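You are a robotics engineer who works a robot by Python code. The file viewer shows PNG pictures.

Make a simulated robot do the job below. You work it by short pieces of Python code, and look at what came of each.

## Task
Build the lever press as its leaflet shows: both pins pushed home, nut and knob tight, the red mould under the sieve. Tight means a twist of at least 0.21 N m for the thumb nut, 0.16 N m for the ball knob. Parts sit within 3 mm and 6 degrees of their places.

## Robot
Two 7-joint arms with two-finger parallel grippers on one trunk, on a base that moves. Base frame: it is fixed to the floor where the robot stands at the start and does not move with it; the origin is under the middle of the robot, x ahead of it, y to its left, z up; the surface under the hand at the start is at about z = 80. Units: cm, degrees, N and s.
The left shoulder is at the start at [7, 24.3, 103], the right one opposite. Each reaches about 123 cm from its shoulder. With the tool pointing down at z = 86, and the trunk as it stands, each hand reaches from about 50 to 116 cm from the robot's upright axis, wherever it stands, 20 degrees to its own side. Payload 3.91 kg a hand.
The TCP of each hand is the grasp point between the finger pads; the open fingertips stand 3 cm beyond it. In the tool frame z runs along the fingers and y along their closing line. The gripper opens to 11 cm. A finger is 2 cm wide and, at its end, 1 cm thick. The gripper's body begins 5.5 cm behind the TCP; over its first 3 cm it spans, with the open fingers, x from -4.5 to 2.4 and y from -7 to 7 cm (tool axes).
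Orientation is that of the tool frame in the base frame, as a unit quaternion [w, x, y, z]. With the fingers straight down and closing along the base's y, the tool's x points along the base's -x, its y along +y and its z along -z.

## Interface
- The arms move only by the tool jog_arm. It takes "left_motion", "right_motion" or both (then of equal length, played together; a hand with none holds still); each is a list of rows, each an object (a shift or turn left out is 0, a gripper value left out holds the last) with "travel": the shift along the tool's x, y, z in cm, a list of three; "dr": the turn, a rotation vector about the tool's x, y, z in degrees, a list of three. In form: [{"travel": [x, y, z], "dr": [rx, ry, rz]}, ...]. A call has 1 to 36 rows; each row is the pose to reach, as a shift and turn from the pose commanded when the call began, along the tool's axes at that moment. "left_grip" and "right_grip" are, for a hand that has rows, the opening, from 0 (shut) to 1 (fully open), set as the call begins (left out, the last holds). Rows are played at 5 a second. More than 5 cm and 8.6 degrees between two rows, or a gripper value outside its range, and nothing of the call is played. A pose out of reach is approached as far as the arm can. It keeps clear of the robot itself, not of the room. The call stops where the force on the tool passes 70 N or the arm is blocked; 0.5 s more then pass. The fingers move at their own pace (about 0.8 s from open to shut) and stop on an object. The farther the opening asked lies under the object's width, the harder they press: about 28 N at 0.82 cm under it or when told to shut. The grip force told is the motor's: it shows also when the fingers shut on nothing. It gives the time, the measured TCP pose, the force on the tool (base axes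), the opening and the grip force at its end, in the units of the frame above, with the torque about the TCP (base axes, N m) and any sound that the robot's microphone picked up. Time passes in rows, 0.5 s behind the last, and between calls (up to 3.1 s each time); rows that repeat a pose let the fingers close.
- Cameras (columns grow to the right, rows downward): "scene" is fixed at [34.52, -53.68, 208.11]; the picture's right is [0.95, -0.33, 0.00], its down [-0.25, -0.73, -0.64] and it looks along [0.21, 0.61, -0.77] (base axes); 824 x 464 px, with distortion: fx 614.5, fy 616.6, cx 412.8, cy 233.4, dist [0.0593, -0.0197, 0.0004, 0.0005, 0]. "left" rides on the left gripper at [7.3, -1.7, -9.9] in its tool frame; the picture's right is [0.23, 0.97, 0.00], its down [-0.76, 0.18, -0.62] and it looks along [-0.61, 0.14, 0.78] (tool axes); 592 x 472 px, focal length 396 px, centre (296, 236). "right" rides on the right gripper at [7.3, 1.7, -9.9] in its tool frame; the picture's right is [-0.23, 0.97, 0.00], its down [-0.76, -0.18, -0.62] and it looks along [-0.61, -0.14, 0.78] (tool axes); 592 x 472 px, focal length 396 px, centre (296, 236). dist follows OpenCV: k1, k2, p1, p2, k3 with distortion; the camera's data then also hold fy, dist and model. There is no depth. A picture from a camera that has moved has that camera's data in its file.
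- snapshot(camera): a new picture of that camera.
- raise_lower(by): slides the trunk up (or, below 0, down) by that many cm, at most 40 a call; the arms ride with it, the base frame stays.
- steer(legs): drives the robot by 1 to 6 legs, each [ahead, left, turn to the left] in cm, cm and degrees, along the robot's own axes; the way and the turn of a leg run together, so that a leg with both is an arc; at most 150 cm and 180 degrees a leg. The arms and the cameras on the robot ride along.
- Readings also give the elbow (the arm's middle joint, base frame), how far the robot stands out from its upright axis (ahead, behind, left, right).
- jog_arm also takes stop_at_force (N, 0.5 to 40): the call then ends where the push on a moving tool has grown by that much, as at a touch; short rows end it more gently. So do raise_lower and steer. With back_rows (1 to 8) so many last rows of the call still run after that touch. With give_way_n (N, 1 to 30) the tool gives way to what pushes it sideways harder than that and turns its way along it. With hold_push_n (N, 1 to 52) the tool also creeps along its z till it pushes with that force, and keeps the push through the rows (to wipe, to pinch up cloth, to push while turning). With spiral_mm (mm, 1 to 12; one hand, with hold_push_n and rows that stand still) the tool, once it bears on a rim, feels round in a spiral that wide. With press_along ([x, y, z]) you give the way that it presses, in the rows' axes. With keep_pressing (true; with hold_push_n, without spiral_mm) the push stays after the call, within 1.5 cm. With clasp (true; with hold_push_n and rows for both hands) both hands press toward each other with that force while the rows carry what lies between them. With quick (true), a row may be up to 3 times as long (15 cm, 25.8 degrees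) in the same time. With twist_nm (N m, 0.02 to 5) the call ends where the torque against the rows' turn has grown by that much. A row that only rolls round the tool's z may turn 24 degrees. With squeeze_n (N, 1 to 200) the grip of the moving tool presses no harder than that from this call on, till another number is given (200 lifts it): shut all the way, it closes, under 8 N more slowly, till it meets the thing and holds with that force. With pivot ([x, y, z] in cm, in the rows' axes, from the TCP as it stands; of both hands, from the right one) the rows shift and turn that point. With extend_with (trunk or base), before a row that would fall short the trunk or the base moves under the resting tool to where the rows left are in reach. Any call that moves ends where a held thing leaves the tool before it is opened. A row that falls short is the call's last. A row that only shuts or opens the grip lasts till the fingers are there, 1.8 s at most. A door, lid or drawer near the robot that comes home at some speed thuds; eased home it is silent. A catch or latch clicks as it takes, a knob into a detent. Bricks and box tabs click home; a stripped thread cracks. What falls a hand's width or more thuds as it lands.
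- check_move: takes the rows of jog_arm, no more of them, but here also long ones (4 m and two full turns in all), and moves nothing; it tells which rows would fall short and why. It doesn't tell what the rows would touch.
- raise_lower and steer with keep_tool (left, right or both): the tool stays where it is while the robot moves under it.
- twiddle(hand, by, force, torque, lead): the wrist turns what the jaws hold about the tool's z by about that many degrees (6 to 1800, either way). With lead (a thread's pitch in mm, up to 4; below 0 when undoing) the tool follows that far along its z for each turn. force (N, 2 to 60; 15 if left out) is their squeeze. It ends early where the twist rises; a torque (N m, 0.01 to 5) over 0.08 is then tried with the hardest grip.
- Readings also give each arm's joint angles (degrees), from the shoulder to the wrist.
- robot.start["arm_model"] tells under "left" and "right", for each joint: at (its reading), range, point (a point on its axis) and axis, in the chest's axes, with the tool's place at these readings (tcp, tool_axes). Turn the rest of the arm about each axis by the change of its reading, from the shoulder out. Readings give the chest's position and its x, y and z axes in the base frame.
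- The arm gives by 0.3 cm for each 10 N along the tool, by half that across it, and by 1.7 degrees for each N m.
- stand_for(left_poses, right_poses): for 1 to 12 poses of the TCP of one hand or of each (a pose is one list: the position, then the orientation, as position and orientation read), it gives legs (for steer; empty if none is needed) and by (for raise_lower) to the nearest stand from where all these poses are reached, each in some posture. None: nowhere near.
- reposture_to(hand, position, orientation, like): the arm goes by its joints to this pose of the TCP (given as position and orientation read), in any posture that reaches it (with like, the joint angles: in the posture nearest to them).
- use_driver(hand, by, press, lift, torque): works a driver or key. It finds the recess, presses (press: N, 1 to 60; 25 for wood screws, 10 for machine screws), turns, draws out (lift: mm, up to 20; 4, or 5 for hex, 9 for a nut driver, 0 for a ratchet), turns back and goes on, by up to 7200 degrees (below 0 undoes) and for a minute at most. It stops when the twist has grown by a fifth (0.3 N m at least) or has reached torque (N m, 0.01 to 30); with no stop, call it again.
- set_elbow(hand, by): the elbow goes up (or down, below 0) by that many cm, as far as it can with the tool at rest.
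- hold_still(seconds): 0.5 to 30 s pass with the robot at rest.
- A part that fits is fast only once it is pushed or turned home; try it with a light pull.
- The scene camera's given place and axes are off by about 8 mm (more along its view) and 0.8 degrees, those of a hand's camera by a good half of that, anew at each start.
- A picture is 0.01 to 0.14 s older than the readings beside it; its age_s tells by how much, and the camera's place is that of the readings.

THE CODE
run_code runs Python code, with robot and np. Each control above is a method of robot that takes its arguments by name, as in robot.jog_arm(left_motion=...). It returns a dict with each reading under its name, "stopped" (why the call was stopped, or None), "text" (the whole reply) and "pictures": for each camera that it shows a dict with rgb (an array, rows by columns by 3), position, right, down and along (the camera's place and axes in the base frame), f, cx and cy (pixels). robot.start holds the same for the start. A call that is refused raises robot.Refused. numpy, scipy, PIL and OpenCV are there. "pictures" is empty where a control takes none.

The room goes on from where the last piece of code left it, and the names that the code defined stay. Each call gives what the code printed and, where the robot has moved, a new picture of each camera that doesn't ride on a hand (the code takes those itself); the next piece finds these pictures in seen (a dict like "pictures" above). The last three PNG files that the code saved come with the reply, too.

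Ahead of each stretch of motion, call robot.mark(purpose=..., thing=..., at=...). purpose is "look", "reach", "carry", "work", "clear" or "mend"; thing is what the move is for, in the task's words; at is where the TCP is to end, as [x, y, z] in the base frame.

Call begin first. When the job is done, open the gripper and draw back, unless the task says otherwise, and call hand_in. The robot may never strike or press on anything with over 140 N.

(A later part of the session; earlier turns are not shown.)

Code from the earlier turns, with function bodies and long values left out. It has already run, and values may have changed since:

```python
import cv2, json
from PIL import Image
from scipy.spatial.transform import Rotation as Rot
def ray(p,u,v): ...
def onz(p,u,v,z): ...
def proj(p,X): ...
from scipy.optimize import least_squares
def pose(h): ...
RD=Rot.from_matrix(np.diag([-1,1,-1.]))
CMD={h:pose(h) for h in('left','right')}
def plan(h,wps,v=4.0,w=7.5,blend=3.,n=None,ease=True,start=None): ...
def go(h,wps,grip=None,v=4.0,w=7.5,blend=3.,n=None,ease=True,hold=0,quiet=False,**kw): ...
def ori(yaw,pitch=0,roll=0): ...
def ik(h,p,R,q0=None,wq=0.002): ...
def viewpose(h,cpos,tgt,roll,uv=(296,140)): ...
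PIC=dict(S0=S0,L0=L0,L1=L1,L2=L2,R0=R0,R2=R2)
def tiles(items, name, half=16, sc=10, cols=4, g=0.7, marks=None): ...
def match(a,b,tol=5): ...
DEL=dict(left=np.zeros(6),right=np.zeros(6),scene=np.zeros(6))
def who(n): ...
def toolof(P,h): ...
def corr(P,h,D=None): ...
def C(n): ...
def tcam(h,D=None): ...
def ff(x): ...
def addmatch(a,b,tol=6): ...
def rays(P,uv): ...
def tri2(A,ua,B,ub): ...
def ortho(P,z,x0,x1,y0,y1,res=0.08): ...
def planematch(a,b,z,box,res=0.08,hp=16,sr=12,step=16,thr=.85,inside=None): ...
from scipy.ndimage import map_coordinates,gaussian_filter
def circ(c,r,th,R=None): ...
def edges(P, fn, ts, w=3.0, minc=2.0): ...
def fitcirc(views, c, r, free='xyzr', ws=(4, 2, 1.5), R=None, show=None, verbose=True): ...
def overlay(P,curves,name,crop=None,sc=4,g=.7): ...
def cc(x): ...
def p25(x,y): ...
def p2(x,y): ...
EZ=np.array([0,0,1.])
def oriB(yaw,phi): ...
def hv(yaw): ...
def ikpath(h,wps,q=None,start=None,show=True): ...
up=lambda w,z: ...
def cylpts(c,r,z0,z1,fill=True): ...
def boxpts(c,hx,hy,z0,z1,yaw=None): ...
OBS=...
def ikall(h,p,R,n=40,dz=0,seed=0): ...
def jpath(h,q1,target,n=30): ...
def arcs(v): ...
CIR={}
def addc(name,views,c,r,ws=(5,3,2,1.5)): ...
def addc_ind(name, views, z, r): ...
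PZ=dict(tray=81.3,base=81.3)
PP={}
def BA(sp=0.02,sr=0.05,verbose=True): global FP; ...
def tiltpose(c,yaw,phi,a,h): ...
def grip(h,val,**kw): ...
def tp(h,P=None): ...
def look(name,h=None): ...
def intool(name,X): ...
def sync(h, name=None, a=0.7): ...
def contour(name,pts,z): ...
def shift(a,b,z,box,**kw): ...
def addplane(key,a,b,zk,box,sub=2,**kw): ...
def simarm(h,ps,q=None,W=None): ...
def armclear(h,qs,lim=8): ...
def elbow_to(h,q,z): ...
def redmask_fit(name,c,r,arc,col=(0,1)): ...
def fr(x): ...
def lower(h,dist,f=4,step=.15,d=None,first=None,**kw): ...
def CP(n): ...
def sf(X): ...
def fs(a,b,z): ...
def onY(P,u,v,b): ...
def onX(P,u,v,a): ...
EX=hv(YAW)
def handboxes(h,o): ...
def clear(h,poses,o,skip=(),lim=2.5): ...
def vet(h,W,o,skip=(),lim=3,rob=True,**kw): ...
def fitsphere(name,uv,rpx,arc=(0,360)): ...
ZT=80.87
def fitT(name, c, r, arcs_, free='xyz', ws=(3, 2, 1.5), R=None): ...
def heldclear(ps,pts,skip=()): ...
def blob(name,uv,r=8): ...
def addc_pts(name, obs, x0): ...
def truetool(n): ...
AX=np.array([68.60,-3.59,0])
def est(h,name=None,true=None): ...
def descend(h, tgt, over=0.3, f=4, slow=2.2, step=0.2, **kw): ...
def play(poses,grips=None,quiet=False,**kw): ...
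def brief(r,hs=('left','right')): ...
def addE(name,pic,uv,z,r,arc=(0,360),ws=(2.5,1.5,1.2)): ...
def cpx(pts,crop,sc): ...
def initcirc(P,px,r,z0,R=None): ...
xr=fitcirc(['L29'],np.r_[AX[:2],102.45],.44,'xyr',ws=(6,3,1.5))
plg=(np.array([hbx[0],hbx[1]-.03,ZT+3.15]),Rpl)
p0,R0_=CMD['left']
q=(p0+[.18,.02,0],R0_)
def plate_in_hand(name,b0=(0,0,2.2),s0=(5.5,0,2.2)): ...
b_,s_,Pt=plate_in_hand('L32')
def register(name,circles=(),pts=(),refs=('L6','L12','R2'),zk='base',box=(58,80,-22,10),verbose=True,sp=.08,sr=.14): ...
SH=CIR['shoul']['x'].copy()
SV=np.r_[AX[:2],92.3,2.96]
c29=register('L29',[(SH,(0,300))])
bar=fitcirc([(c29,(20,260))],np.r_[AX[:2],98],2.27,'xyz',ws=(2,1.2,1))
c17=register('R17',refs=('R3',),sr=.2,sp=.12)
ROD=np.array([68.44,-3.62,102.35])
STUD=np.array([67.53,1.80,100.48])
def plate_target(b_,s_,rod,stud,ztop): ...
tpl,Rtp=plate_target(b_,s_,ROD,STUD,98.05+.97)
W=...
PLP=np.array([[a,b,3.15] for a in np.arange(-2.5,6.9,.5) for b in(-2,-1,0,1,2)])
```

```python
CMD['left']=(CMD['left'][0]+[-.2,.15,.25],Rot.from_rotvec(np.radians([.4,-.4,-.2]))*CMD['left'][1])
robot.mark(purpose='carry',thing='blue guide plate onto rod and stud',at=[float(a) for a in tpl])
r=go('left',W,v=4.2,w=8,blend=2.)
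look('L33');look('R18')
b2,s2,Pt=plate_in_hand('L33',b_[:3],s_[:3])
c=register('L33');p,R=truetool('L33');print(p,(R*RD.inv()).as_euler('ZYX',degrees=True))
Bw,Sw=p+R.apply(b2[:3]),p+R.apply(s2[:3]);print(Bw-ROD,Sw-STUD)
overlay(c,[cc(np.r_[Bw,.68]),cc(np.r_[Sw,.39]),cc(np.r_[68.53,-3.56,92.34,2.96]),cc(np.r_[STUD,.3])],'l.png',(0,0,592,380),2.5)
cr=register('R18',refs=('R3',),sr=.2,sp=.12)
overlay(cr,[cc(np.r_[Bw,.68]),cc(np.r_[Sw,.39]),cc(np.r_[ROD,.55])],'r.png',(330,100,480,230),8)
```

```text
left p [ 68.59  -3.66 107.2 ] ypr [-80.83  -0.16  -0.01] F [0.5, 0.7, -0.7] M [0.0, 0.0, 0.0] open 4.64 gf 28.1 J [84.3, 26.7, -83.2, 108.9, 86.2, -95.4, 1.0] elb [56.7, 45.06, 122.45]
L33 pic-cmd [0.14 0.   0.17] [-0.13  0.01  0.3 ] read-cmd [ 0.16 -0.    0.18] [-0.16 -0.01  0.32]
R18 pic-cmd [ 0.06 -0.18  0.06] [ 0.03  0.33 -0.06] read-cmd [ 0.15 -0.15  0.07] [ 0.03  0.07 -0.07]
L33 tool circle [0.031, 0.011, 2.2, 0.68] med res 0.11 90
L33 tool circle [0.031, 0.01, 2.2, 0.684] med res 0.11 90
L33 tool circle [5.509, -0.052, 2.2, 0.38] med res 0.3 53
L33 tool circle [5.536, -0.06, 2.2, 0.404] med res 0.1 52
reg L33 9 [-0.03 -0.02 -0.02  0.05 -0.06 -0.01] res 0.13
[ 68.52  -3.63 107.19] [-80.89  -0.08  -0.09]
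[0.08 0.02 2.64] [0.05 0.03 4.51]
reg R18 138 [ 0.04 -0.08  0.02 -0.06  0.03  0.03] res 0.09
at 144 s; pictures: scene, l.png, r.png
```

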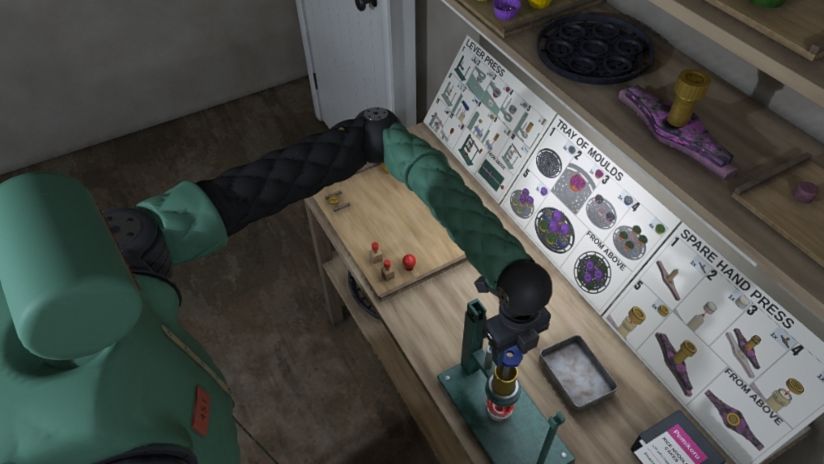

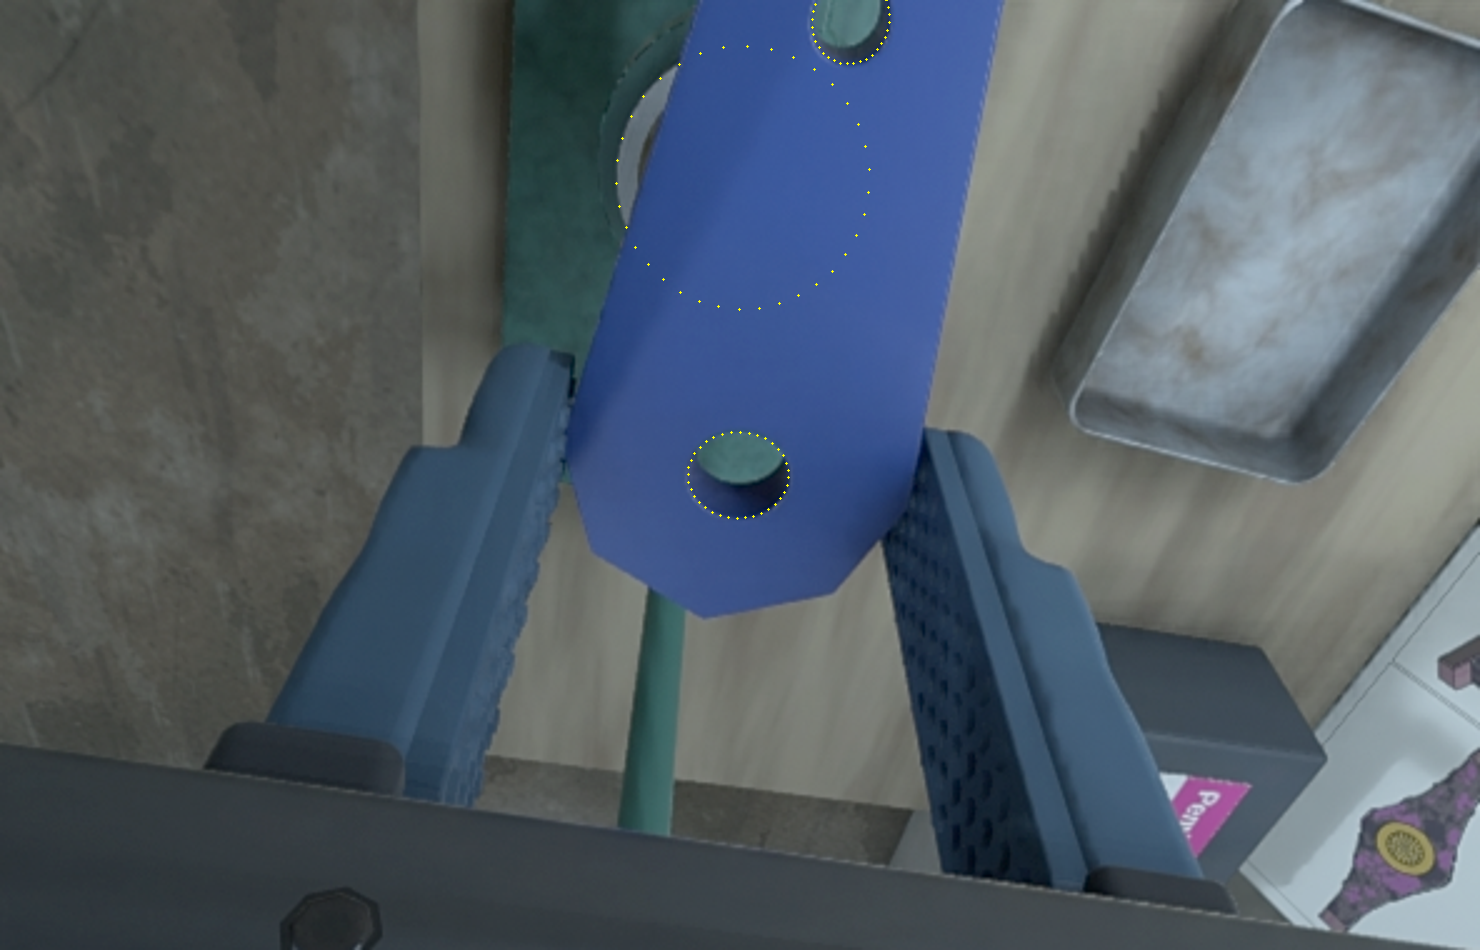

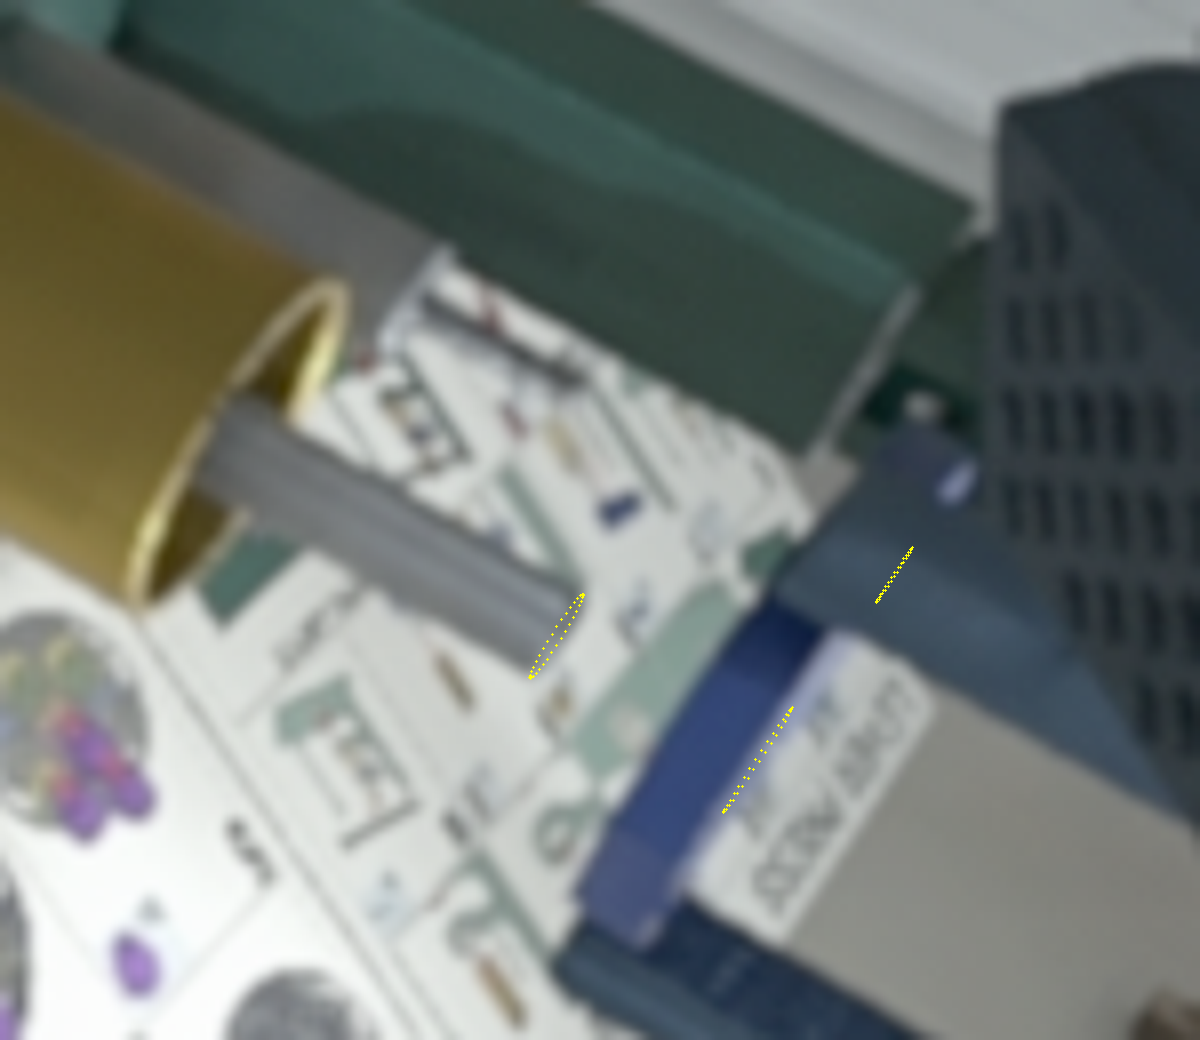

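```python
p0,R0_=CMD['left'];d=np.array([-.07,-.02,0]);dz=107.19-103.95
zs=[.3,.7,1.1,1.35,1.55,1.75,1.95,2.2,2.5,2.8,3.05,dz]
r=play({'left':[(p0+d*min(1,(i+1)/2)-EZ*z,R0_) for i,z in enumerate(zs)]},stop_at_force=3)
look('L34')
b2,s2,Pt=plate_in_hand('L34',b_[:3],s_[:3])
overlay(Pt,[cc(s2+[0,0,1.3,-.19])],'l.png',(305,0,375,50),14)
overlay(Pt,[cc(b2)],'a.png',(150,0,450,300),3)
```

```text
left p [ 68.6   -3.59 103.83] ypr [-80.83  -0.07  -0.09] F [-0.4, -0.7, -1.1] M [-0.04, 0.03, -0.05] open 4.64 gf 28.2 J [82.2, 26.7, -84.4, 108.8, 83.8, -93.9, 0.7] elb [56.68, 45.24, 120.44]
L34 pic-cmd [0.23 0.1  0.1 ] [-0.09  0.12  0.26] read-cmd [0.24 0.09 0.05] [-0.09  0.07  0.32]
L34 tool circle [0.028, -0.01, 2.2, 0.68] med res 0.39 78
L34 tool circle [0.009, 0.006, 2.2, 0.701] med res 0.22 73
L34 tool circle [5.511, -0.043, 2.2, 0.38] med res 0.27 53
L34 tool circle [5.529, -0.052, 2.2, 0.397] med res 0.14 53
at 147 s; pictures: scene, l.png, a.png
```

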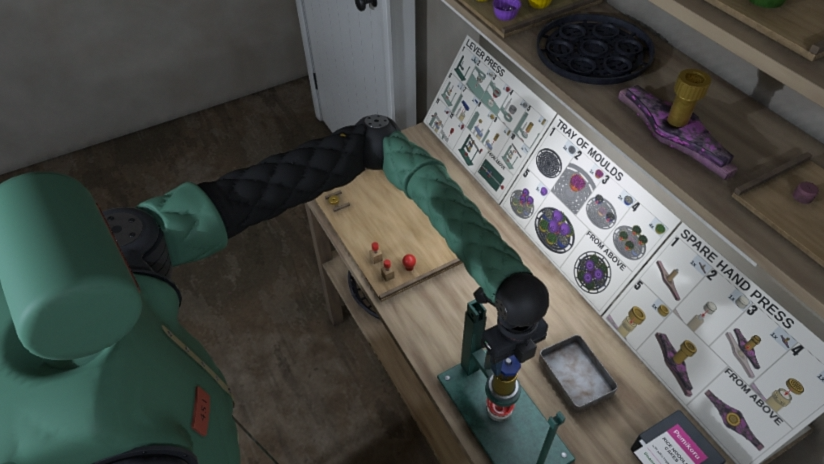

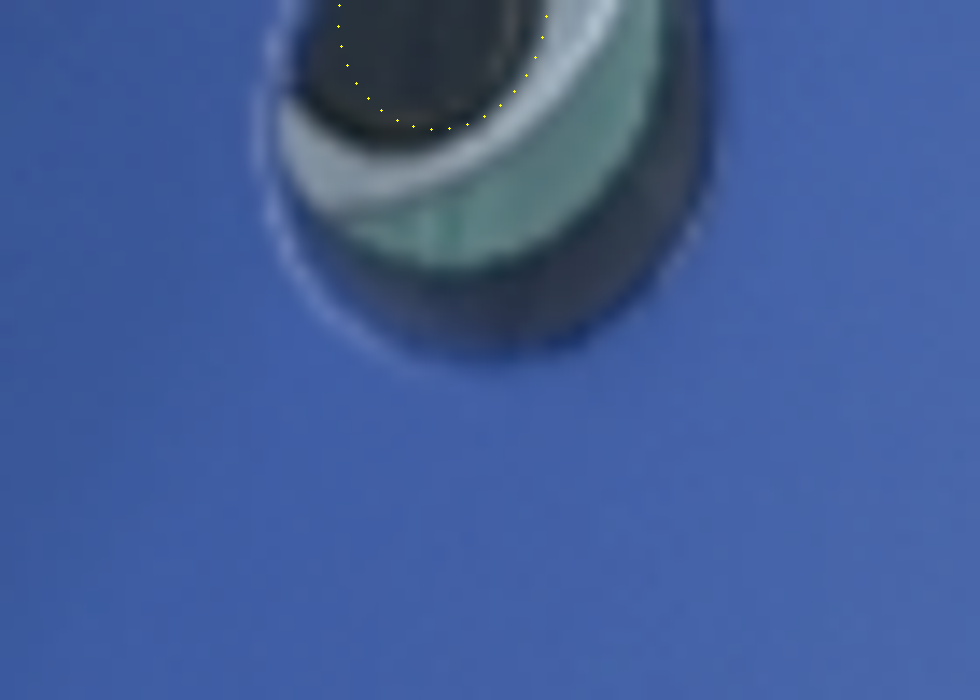

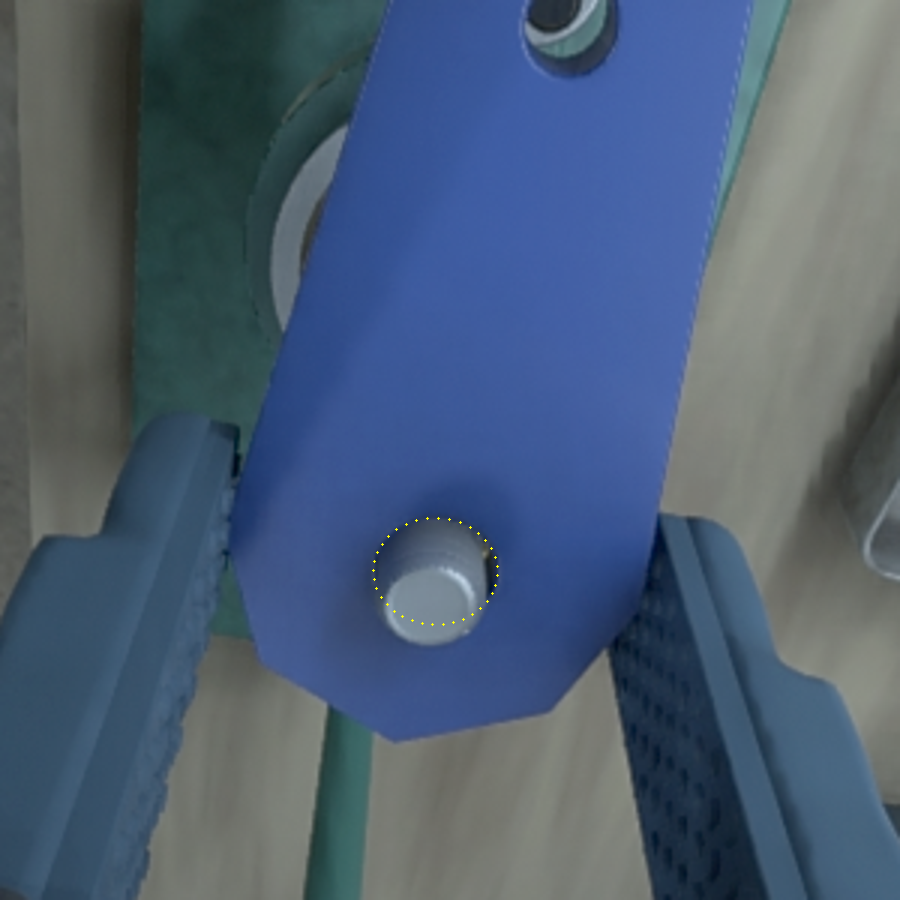

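```python
r=lower('left',3.1,4,.2,first=-EX*.1)
look('L35');look('R19')
b2,s2,Pt=plate_in_hand('L35',b_[:3],s_[:3])
overlay(Pt,[cc(b_),cc(s_)],'l.png',(150,0,450,300),3)
cr=register('R19',refs=('R3',),sr=.2,sp=.12)
overlay(cr,[cc(np.r_[ROD,.55])],'r.png',(310,90,470,220),7)
```

```text
STOPPED: stopped in row 15 (left hand): the force on the tool changed by as much as was asked; the commanded pose now lies on the row's line, as far along as the tool got
left p [ 68.54  -3.75 101.23] ypr [-80.83  -0.07  -0.09] F [0.0, 0.6, -0.9] M [-0.01, 0.05, -0.01] open 4.64 gf 28.5 J [80.6, 26.8, -85.4, 108.7, 81.8, -92.8, 0.5] elb [56.32, 45.33, 118.75]
L35 pic-cmd [ 0.11  0.02 -0.1 ] [-0.05 -0.01  0.23] read-cmd [ 0.28 -0.05 -0.05] [-0.09  0.07  0.32]
R19 pic-cmd [ 0.09 -0.19  0.04] [ 0.03  0.34 -0.06] read-cmd [ 0.18 -0.16  0.05] [ 0.03  0.07 -0.07]
L35 tool circle [0.04, -0.006, 2.2, 0.68] med res 0.32 62
L35 tool circle [0.04, 0.008, 2.2, 0.69] med res 0.28 65
L35 tool circle [5.403, 0.09, 2.2, 0.38] med res 0.44 50
L35 tool circle [5.402, 0.091, 2.2, 0.38] med res 0.39 46
reg R19 140 [ 0.05 -0.08  0.02 -0.05  0.01  0.03] res 0.1
at 150 s; pictures: scene, l.png, r.png
```

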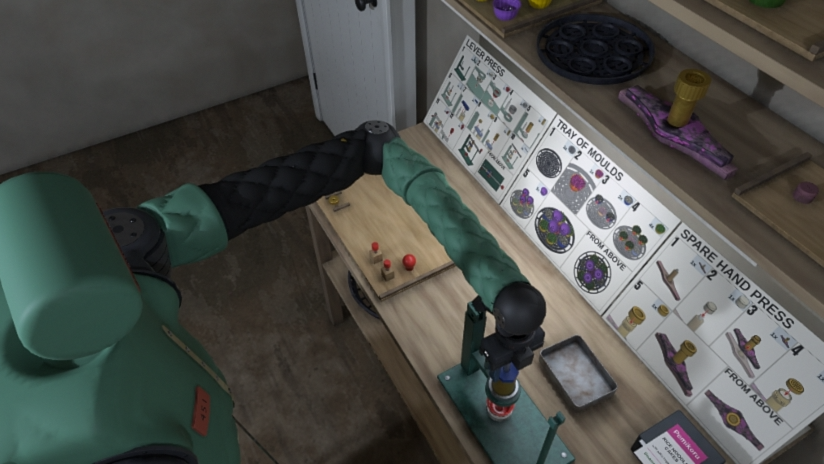

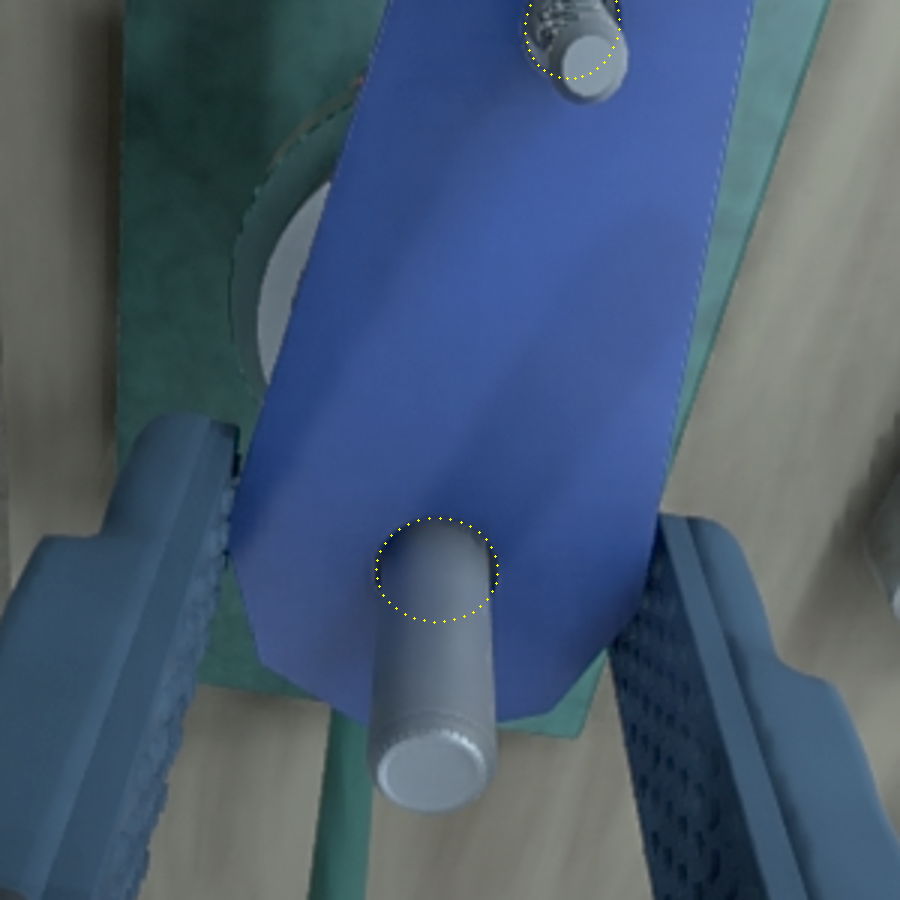

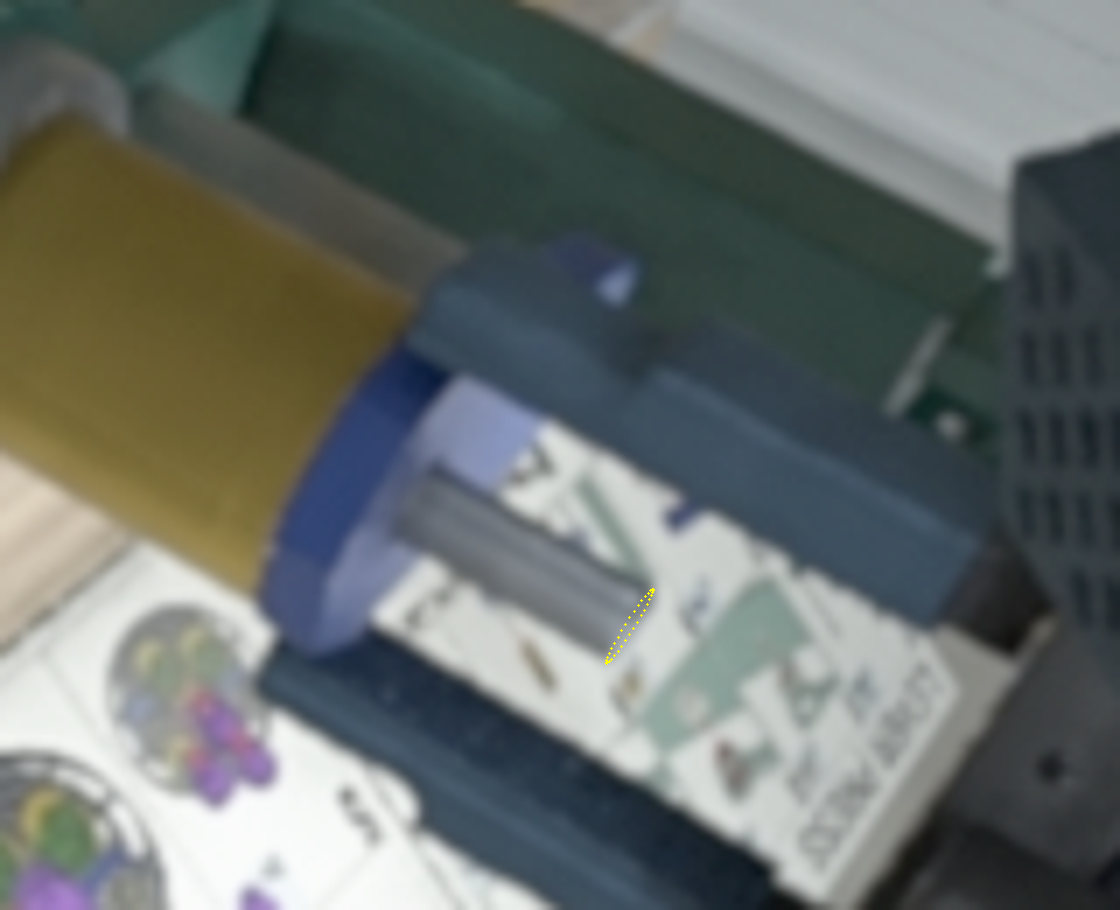

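```python
def unwrap(name,c,r,z0,z1,sc=300):
    P=C(name);a0=np.arctan2(*(P['position']-c)[[1,0]]);th=a0+np.linspace(-1.3,1.3,int(2.6*r*sc));zs=np.linspace(z1,z0,int((z1-z0)*sc))
    G=np.stack([c[0]+r*np.cos(th)[None]+0*zs[:,None],c[1]+r*np.sin(th)[None]+0*zs[:,None],zs[:,None]+0*th[None]],-1);uv=proj(P,G).astype(np.float32)
    return cv2.remap(P['rgb'],uv[...,0],uv[...,1],cv2.INTER_CUBIC)
ims=[]
for n,q in(('L17',p25(1250,388)),('L23',cpx([(1005,380)],(100,0),2.5)[0]),('L19',cpx([(934,291)],(170,20),3)[0]),('L22',cpx([(1041,245)],(100,0),3)[0])):
    c=onz(C(n),*q,100.48);im=unwrap(n,c,.29,98,100.5);g=im.mean(2);ims.append(np.clip((g-np.percentile(g,2))/(np.percentile(g,90)-np.percentile(g,2)),0,1)*255)
    pr=g[60:-40,80:150].mean(1);pr=pr-gaussian_filter(pr,40);F=abs(np.fft.rfft(pr*np.hanning(len(pr)),8192));fr_=np.fft.rfftfreq(8192,1/300);k=np.argsort(-F)[:1];print(n,'period mm',10/fr_[k])
Image.fromarray(np.hstack(ims).astype(np.uint8)).save('a.png')
t=tcam('left')
for q in((370,438),(418,436),(290,575),(210,712),(175,714),(140,760),(343,738),(445,370)):
    o,d=ray(t,*p25(*q));print(q,[np.round(o+d*(x-o[0])/d[0]+[0,5.49/2,0],2) for x in(.9,1.1)])
NUT=fitcirc([('L20',(-200,40))],CIR['nuth']['x'][:3],1.4,'xyr',ws=(3,2,1.5));fitcirc([('L0',(-90,180))],CIR['nuth']['x'][:3],1.4,'xyr',ws=(3,2,1.5))
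```

```text
L17 period mm [4.14]
L23 period mm [2.53]
L19 period mm [5.94]
L22 period mm [4.2]
(370, 438) [array([ 0.9 , -1.47,  0.1 ]), array([ 1.1 , -1.38, -0.21])]
(418, 436) [array([ 0.9 , -1.02,  0.31]), array([ 1.1 , -0.95,  0.  ])]
(290, 575) [array([ 0.9 , -1.47, -2.31]), array([ 1.1 , -1.38, -2.54])]
(210, 712) [array([ 0.9 , -1.46, -3.99]), array([ 1.1 , -1.37, -4.16])]
(175, 714) [array([ 0.9 , -1.68, -4.06]), array([ 1.1 , -1.59, -4.23])]
(140, 760) [array([ 0.9 , -1.72, -4.52]), array([ 1.1 , -1.62, -4.67])]
(343, 738) [array([ 0.9 , -0.48, -4.05]), array([ 1.1 , -0.42, -4.22])]
(445, 370) [array([ 0.9 , -1.1 ,  1.89]), array([ 1.1 , -1.02,  1.53])]
 circle [49.471, 68.097, 82.187, 1.359] med res 0.16 52
 circle [49.439, 68.008, 82.187, 1.398] med res 0.18 67
at 150 s; pictures: a.png
```

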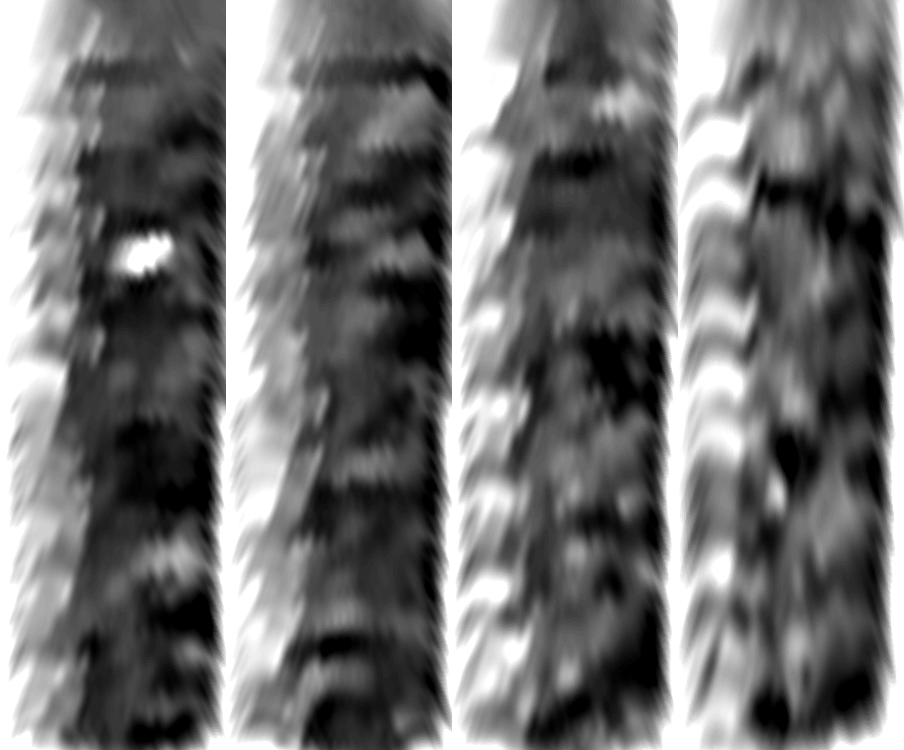

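```python
OBS['plate']=boxpts(fs(0,2.1,0),2.3,4.7,98.05,99.02)
NUT=np.array([49.47,68.05,82.1,1.38]);Rn=ori(-79);ng=(np.array([NUT[0],NUT[1],ZT+3.15]),Rn);npre=up(ng,4.5)
p0,R0_=CMD['left']
robot.mark(purpose='clear',thing='blue guide plate',at=[float(a) for a in p0+EZ*6])
r=play({'left':[CMD['left']]*2+plan('left',[(p0+EZ*6,R0_)],v=3,ease=False)},{'left':.58})
look('L36')
W=[(p0+EZ*10.5,R0_),(np.array([67,12,112.5]),Rn),(np.array([58,42,104.]),Rn),(npre[0]+EZ*3+[.3,-2,0],Rn),npre]
ps=vet('left',W,6.4,lim=4,v=4.5,rob=False)
overlay('L36',[cc(np.r_[ROD,.46])],'a.png',(150,0,450,260),3)
```

```text
left p [ 68.32  -3.63 107.2 ] ypr [-80.83  -0.07  -0.09] F [-0.6, 0.4, -0.4] M [0.03, -0.05, 0.02] open 6.35 gf 0.1 J [83.6, 26.6, -82.3, 109.2, 85.8, -96.2, 1.1] elb [56.63, 45.35, 121.62]
L36 pic-cmd [ 0.03  0.05 -0.03] [-0.02  0.06  0.15] read-cmd [ 0.06  0.07 -0.08] [-0.09  0.07  0.32]
clear 21 {'post': (3.39, 'f-t', 3)}
arm {} end q [ 66.  98. -90. 114.  83. -67. -62.] elbow [  4.  78. 129.]
at 153 s; pictures: scene, a.png
```

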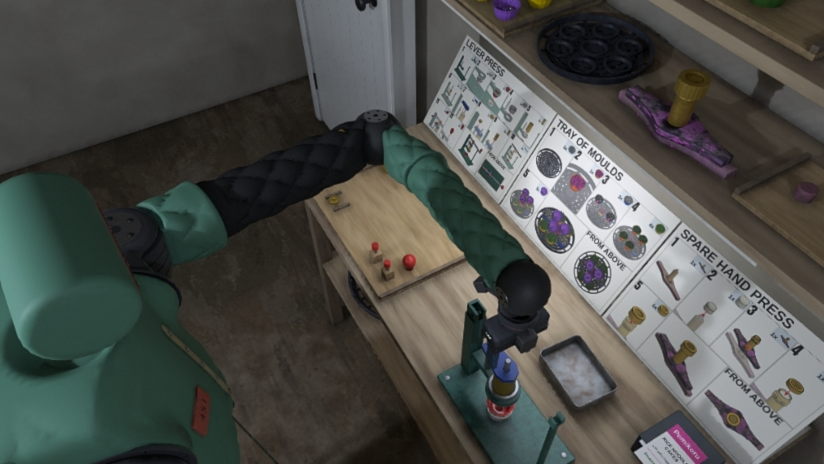

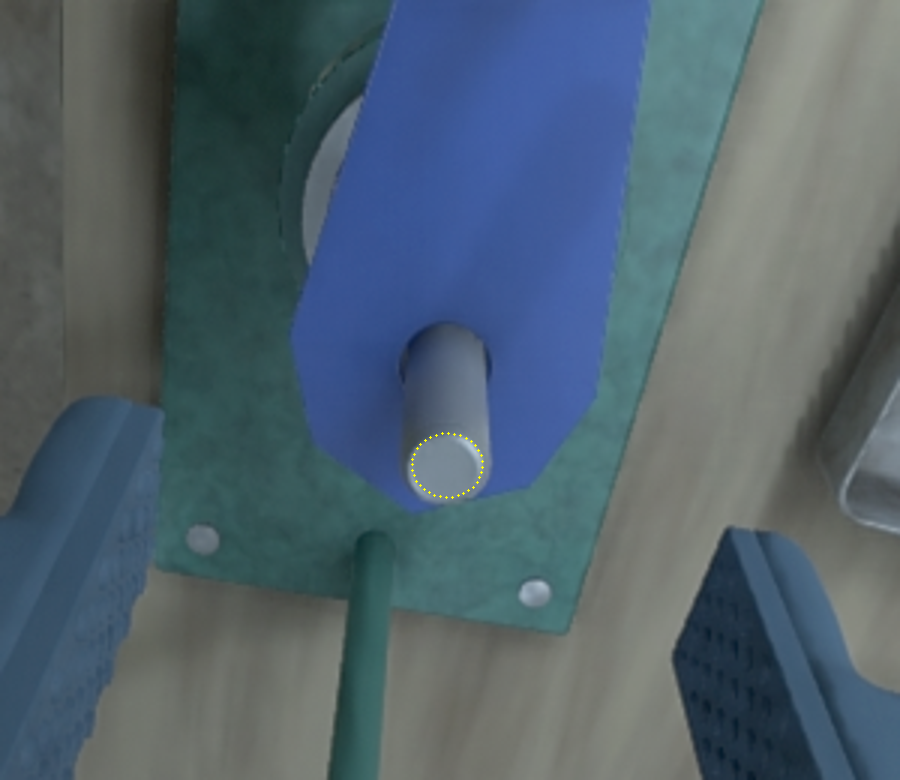

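```python
robot.mark(purpose='reach',thing='thumb nut',at=[float(a) for a in ng[0]])
r=go('left',W,v=4.5,grip=.44)
look('L37')
xh=addE('nuth','L37',None,82.15,.38,ws=(5,2.5,1.5));xo=fitcirc([('L37',(-200,20))],xh[:3],1.38,'xyr',ws=(2,1.5,1.2))
overlay('L37',[cc(xh),cc(xo),cc(np.r_[xo[:2],ZT,xo[3]])],'l.png',(180,30,420,230),5)
```

```text
left p [49.68 67.92 88.26] ypr [-79.04  -0.22  -0.27] F [1.0, 0.5, -1.0] M [0.02, 0.0, 0.02] open 4.84 gf 0.1 J [64.9, 96.9, -89.0, 113.5, 83.0, -66.9, -61.1] elb [4.59, 78.45, 127.87]
L37 pic-cmd [ 0.05 -0.19 -0.29] [-0.21  0.17 -0.18] read-cmd [ 0.21 -0.13 -0.26] [-0.27  0.22 -0.04]
nuth L37 circle [49.433, 67.933, 82.15, 0.386] med res 0.26 90
 circle [49.44, 67.975, 82.15, 1.383] med res 0.21 55
at 158 s; pictures: scene, l.png
```

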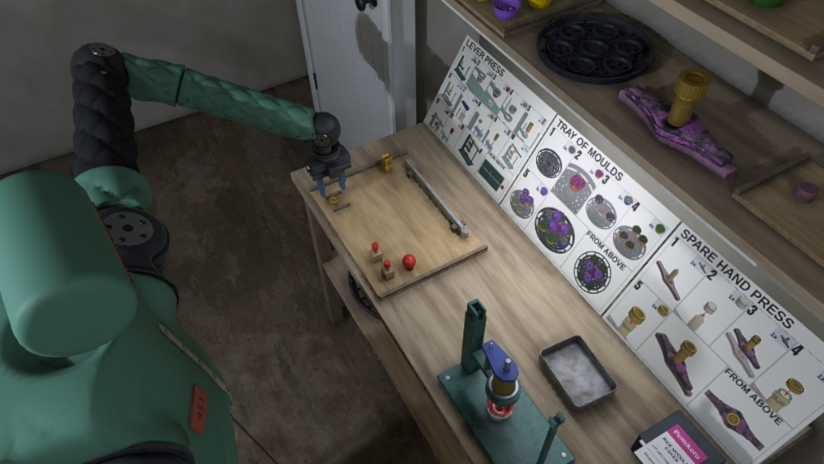

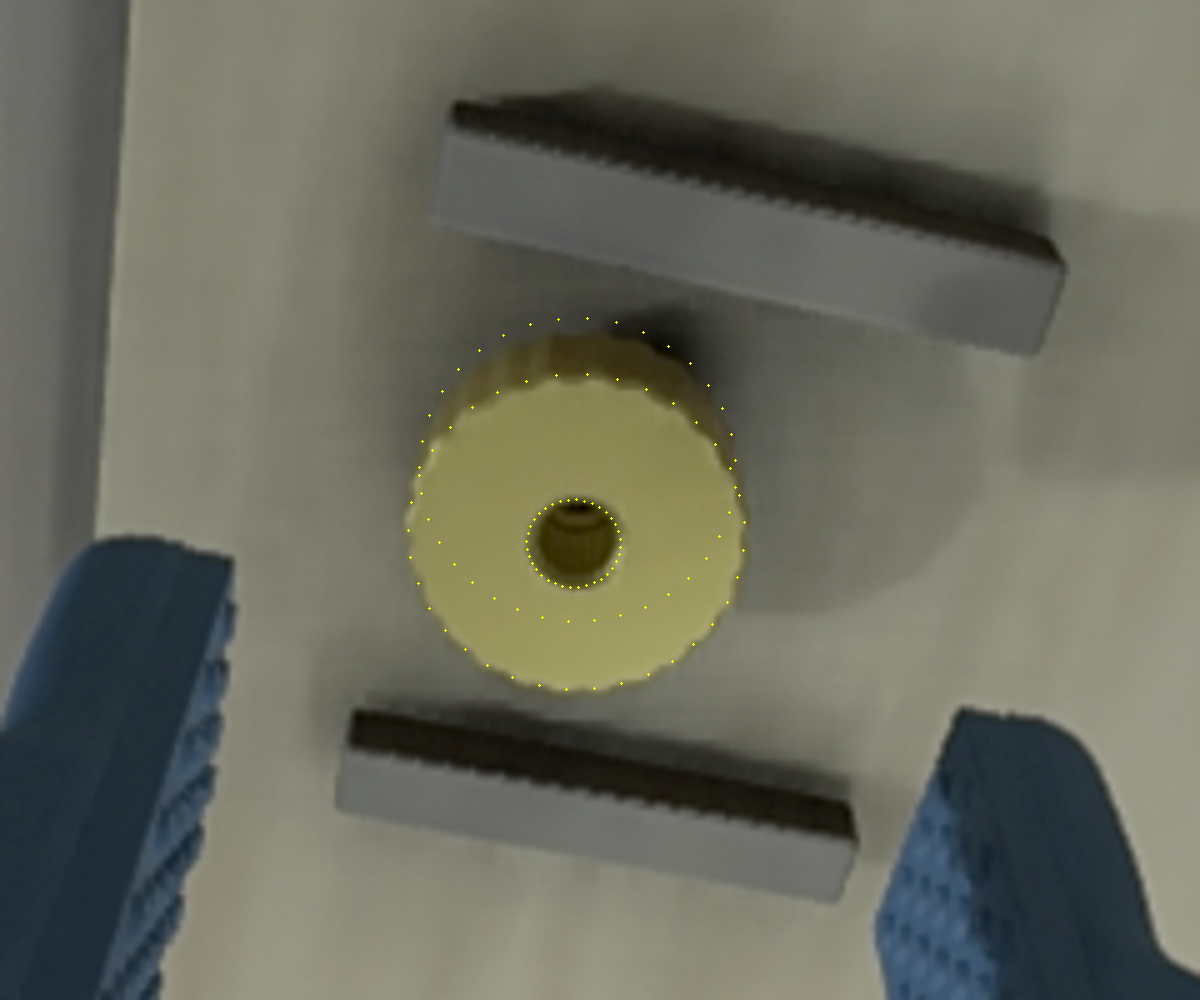

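```python
CIR.pop('nuth')
addE('nut','L37',p25(737,338),82.0,1.38,(-200,20),ws=(3,2,1.5)) if False else None
for n,arc in(('L37',(-200,20)),('L20',(-200,40)),('L0',(-90,180))):
    c=dict(L37=onz(C('L37'),*proj(C('L37'),xo[:3]),82.),L20=onz(C('L20'),*p25(343,61),82.),L0=onz(C('L0'),*p2(926,168),82.))[n]
    addE('nut',n,proj(C(n),c),82.,1.38,arc,ws=(2,1.5,1.2))
addE('nut','L30',p25(1155,588),82.,1.38,(120,300),ws=(3,2,1.5))
addplane('t37_20','L37','L20','tray',(46,60,60,78),res=.05,step=12,thr=.8);addplane('t20_0','L20','L0','tray',(46,70,56,78),res=.07,step=12,thr=.8);addplane('t30_0','L30','L0','tray',(46,70,56,78),res=.07,step=12,thr=.8)
BA(sp=.07,sr=.12,verbose=False);NUT=CIR['nut']['x'];print(NUT,PZ,DEL,PP['L37'])
overlay(CP('L30'),[cc(NUT),cc(np.r_[NUT[:2],ZT,NUT[3]])],'l.png',(420,190,510,270),10)
print(truetool('L37')[0],toolof(PIC['L37'],'left')[0],pose('left')[0],CMD['left'][0])
```

```text
nut L37 circle [49.466, 67.911, 82.0, 1.396] med res 0.21 55
nut L20 circle [49.462, 68.02, 82.0, 1.37] med res 0.16 52
nut L0 circle [49.479, 68.095, 82.0, 1.404] med res 0.18 67
nut L30 circle [49.502, 68.227, 82.0, 1.5] med res 0.26 37
t37_20 12 11 [0.03 0.21]
t20_0 24 12 [-0.01 -0.07]
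t30_0 5 3 [-0.13 -0.01]
[49.51 68.07 82.16  1.38] {'tray': np.float64(80.85173774231767), 'base': np.float64(81.16566130187097)} {'left': array([ 0.11, -0.12,  0.81,  0.05, -0.38,  0.41]), 'right': array([ 0.07,  0.25,  0.32, -0.16, -0.12, -0.35]), 'scene': array([-0.,  0.,  0.,  0., -0.,  0.])} [ 0.07 -0.01  0.02  0.17  0.11  0.06]
[49.6  67.92 88.19] [49.52 67.86 88.23] [49.68 67.92 88.26] [49.47 68.05 88.52]
at 158 s; pictures: l.png
```

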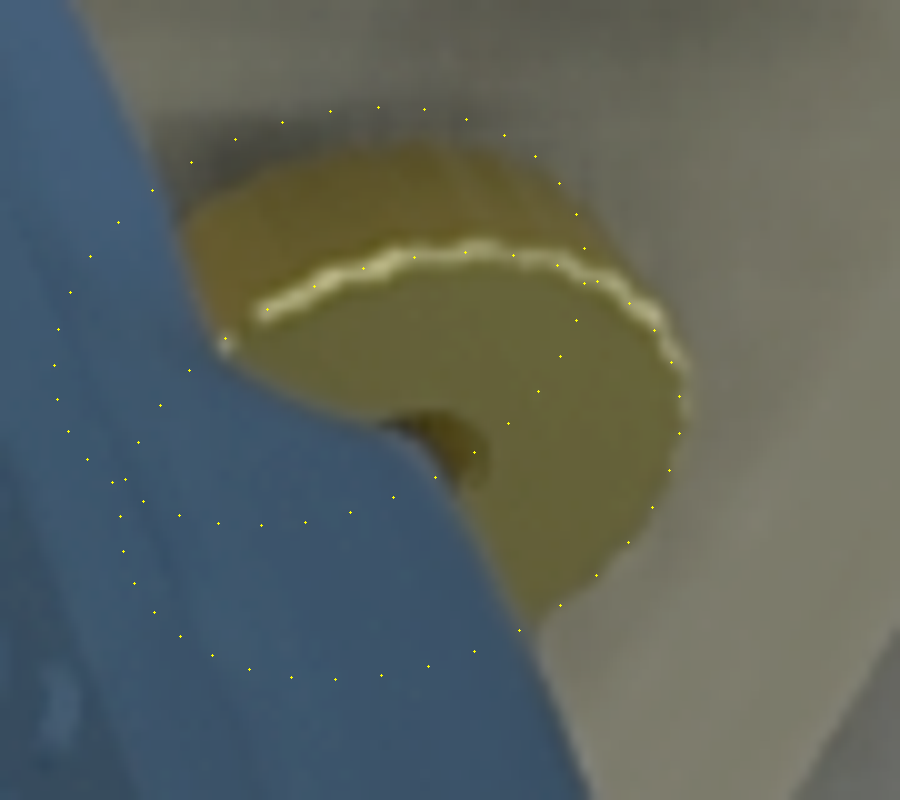

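```python
pe,Re=est('left','L37',truetool('L37'));pc,Rc=CMD['left']
CMD['left']=(pc+(pe-pc)*[.7,.9,1],Rot.from_rotvec(.5*(Re*Rc.inv()).as_rotvec())*Rc)
ng=(np.array([NUT[0],NUT[1],NUT[2]+2.1]),Rn)
r=go('left',[ng],v=2.,stop_at_force=4)
look('L38')
hn,Pt=fitT('L38',[0,0,2.1],1.38,[(0,360)],free='xy',ws=(8,4,2));hn,Pt=fitT('L38',hn[:3],1.38,[(70,290)],free='xyz',ws=(2,1.5));hh,Pt=fitT('L38',hn[:3],.39,[(0,360)],free='xyr',ws=(2,1.5))
overlay(Pt,[cc(hn),cc(hh)],'l.png',(180,80,420,280),5)
```

```text
left p [49.46 68.12 84.29] ypr [-79.13  -0.29  -0.35] F [-0.1, 0.4, -0.7] M [0.03, 0.03, 0.0] open 4.84 gf 0.1 J [62.3, 95.2, -90.7, 111.5, 81.5, -62.8, -60.7] elb [5.76, 78.44, 127.14]
L38 pic-cmd [-0.07 -0.01 -0.  ] [-0.33  0.2  -0.18] read-cmd [-0.05  0.05  0.03] [-0.35  0.29 -0.13]
L38 tool circle [-0.149, 0.05, 2.1, 1.38] med res 0.4 90
L38 tool circle [-0.255, 0.076, 2.261, 1.38] med res 0.2 55
L38 tool circle [-0.25, 0.076, 2.261, 0.418] med res 0.11 90
at 160 s; pictures: scene, l.png
```

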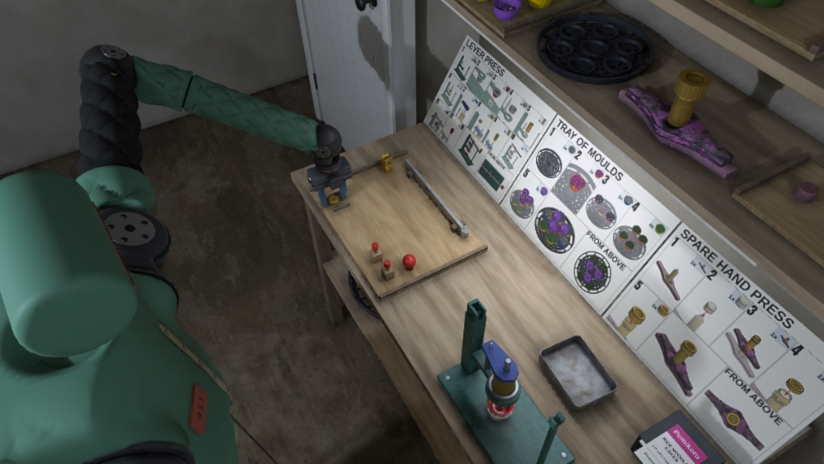

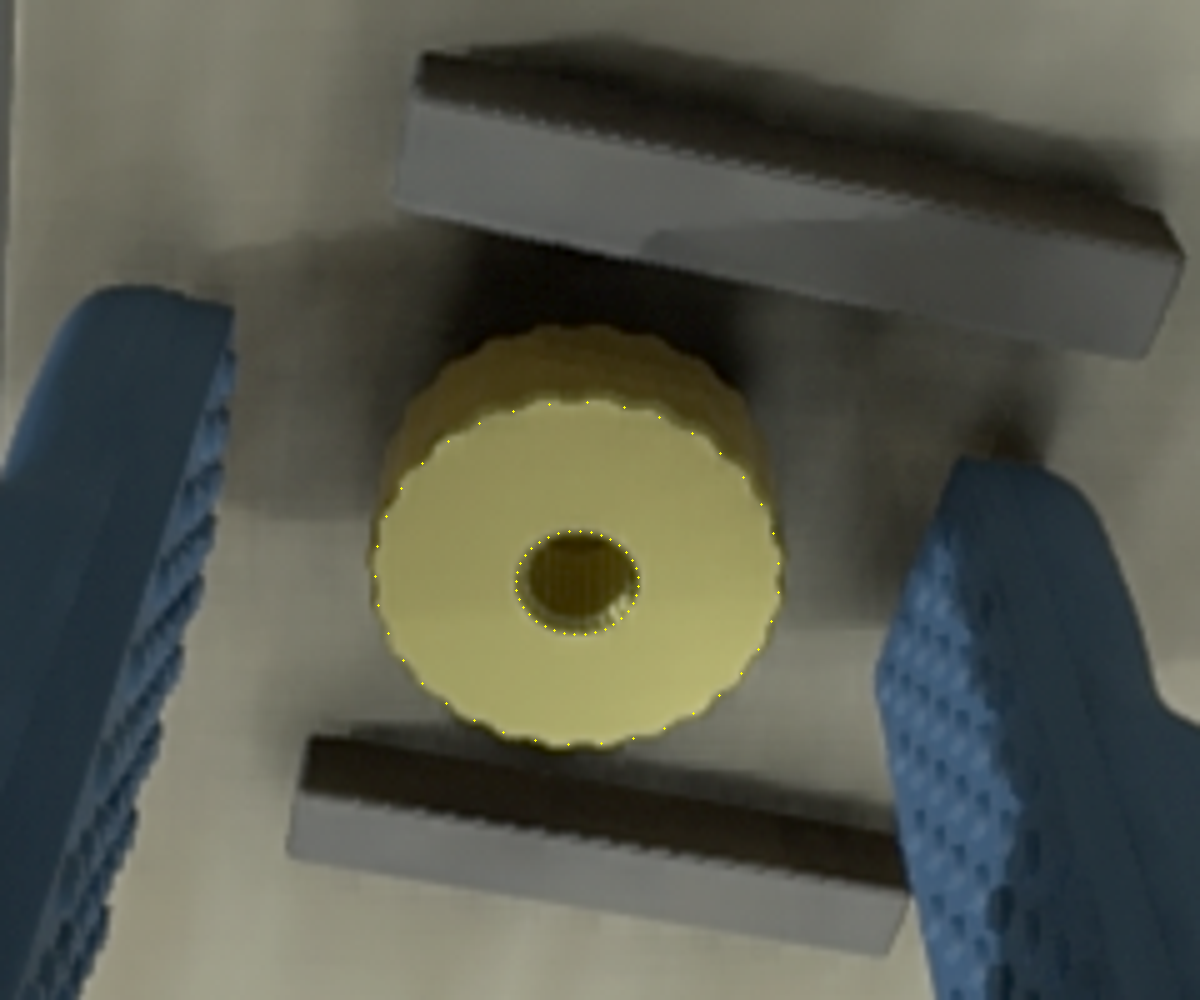

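```python
p0,R0_=CMD['left'];q=(p0+R0_.apply([-.19,.06,.05]),R0_)
r=play({'left':[q]*5},{'left':0})
look('L39')
hn,Pt=fitT('L39',[0,0,2.12],1.38,[(130,230),(-50,50)],free='xy',ws=(5,3,2));hh,Pt=fitT('L39',hn[:3],.41,[(0,360)],free='xyr',ws=(2,1.5))
overlay(Pt,[cc(hn),cc(hh)],'l.png',(180,80,420,280),5)
```

```text
left p [49.55 67.98 84.1 ] ypr [-78.72  -0.16  -0.02] F [-0.9, 0.1, 2.2] M [-0.01, -0.01, -0.01] open 2.65 gf 28.2 J [62.2, 95.1, -90.7, 111.7, 81.2, -62.5, -60.0] elb [5.76, 78.44, 127.14]
L39 pic-cmd [-0.08  0.01 -0.06] [-0.24 -0.19  0.2 ] read-cmd [-0.06  0.09 -0.11] [-0.16 -0.02  0.28]
L39 tool circle [-0.073, 0.043, 2.12, 1.38] med res 0.26 50
L39 tool circle [-0.072, 0.035, 2.12, 0.413] med res 0.14 90
at 161 s; pictures: scene, l.png
```

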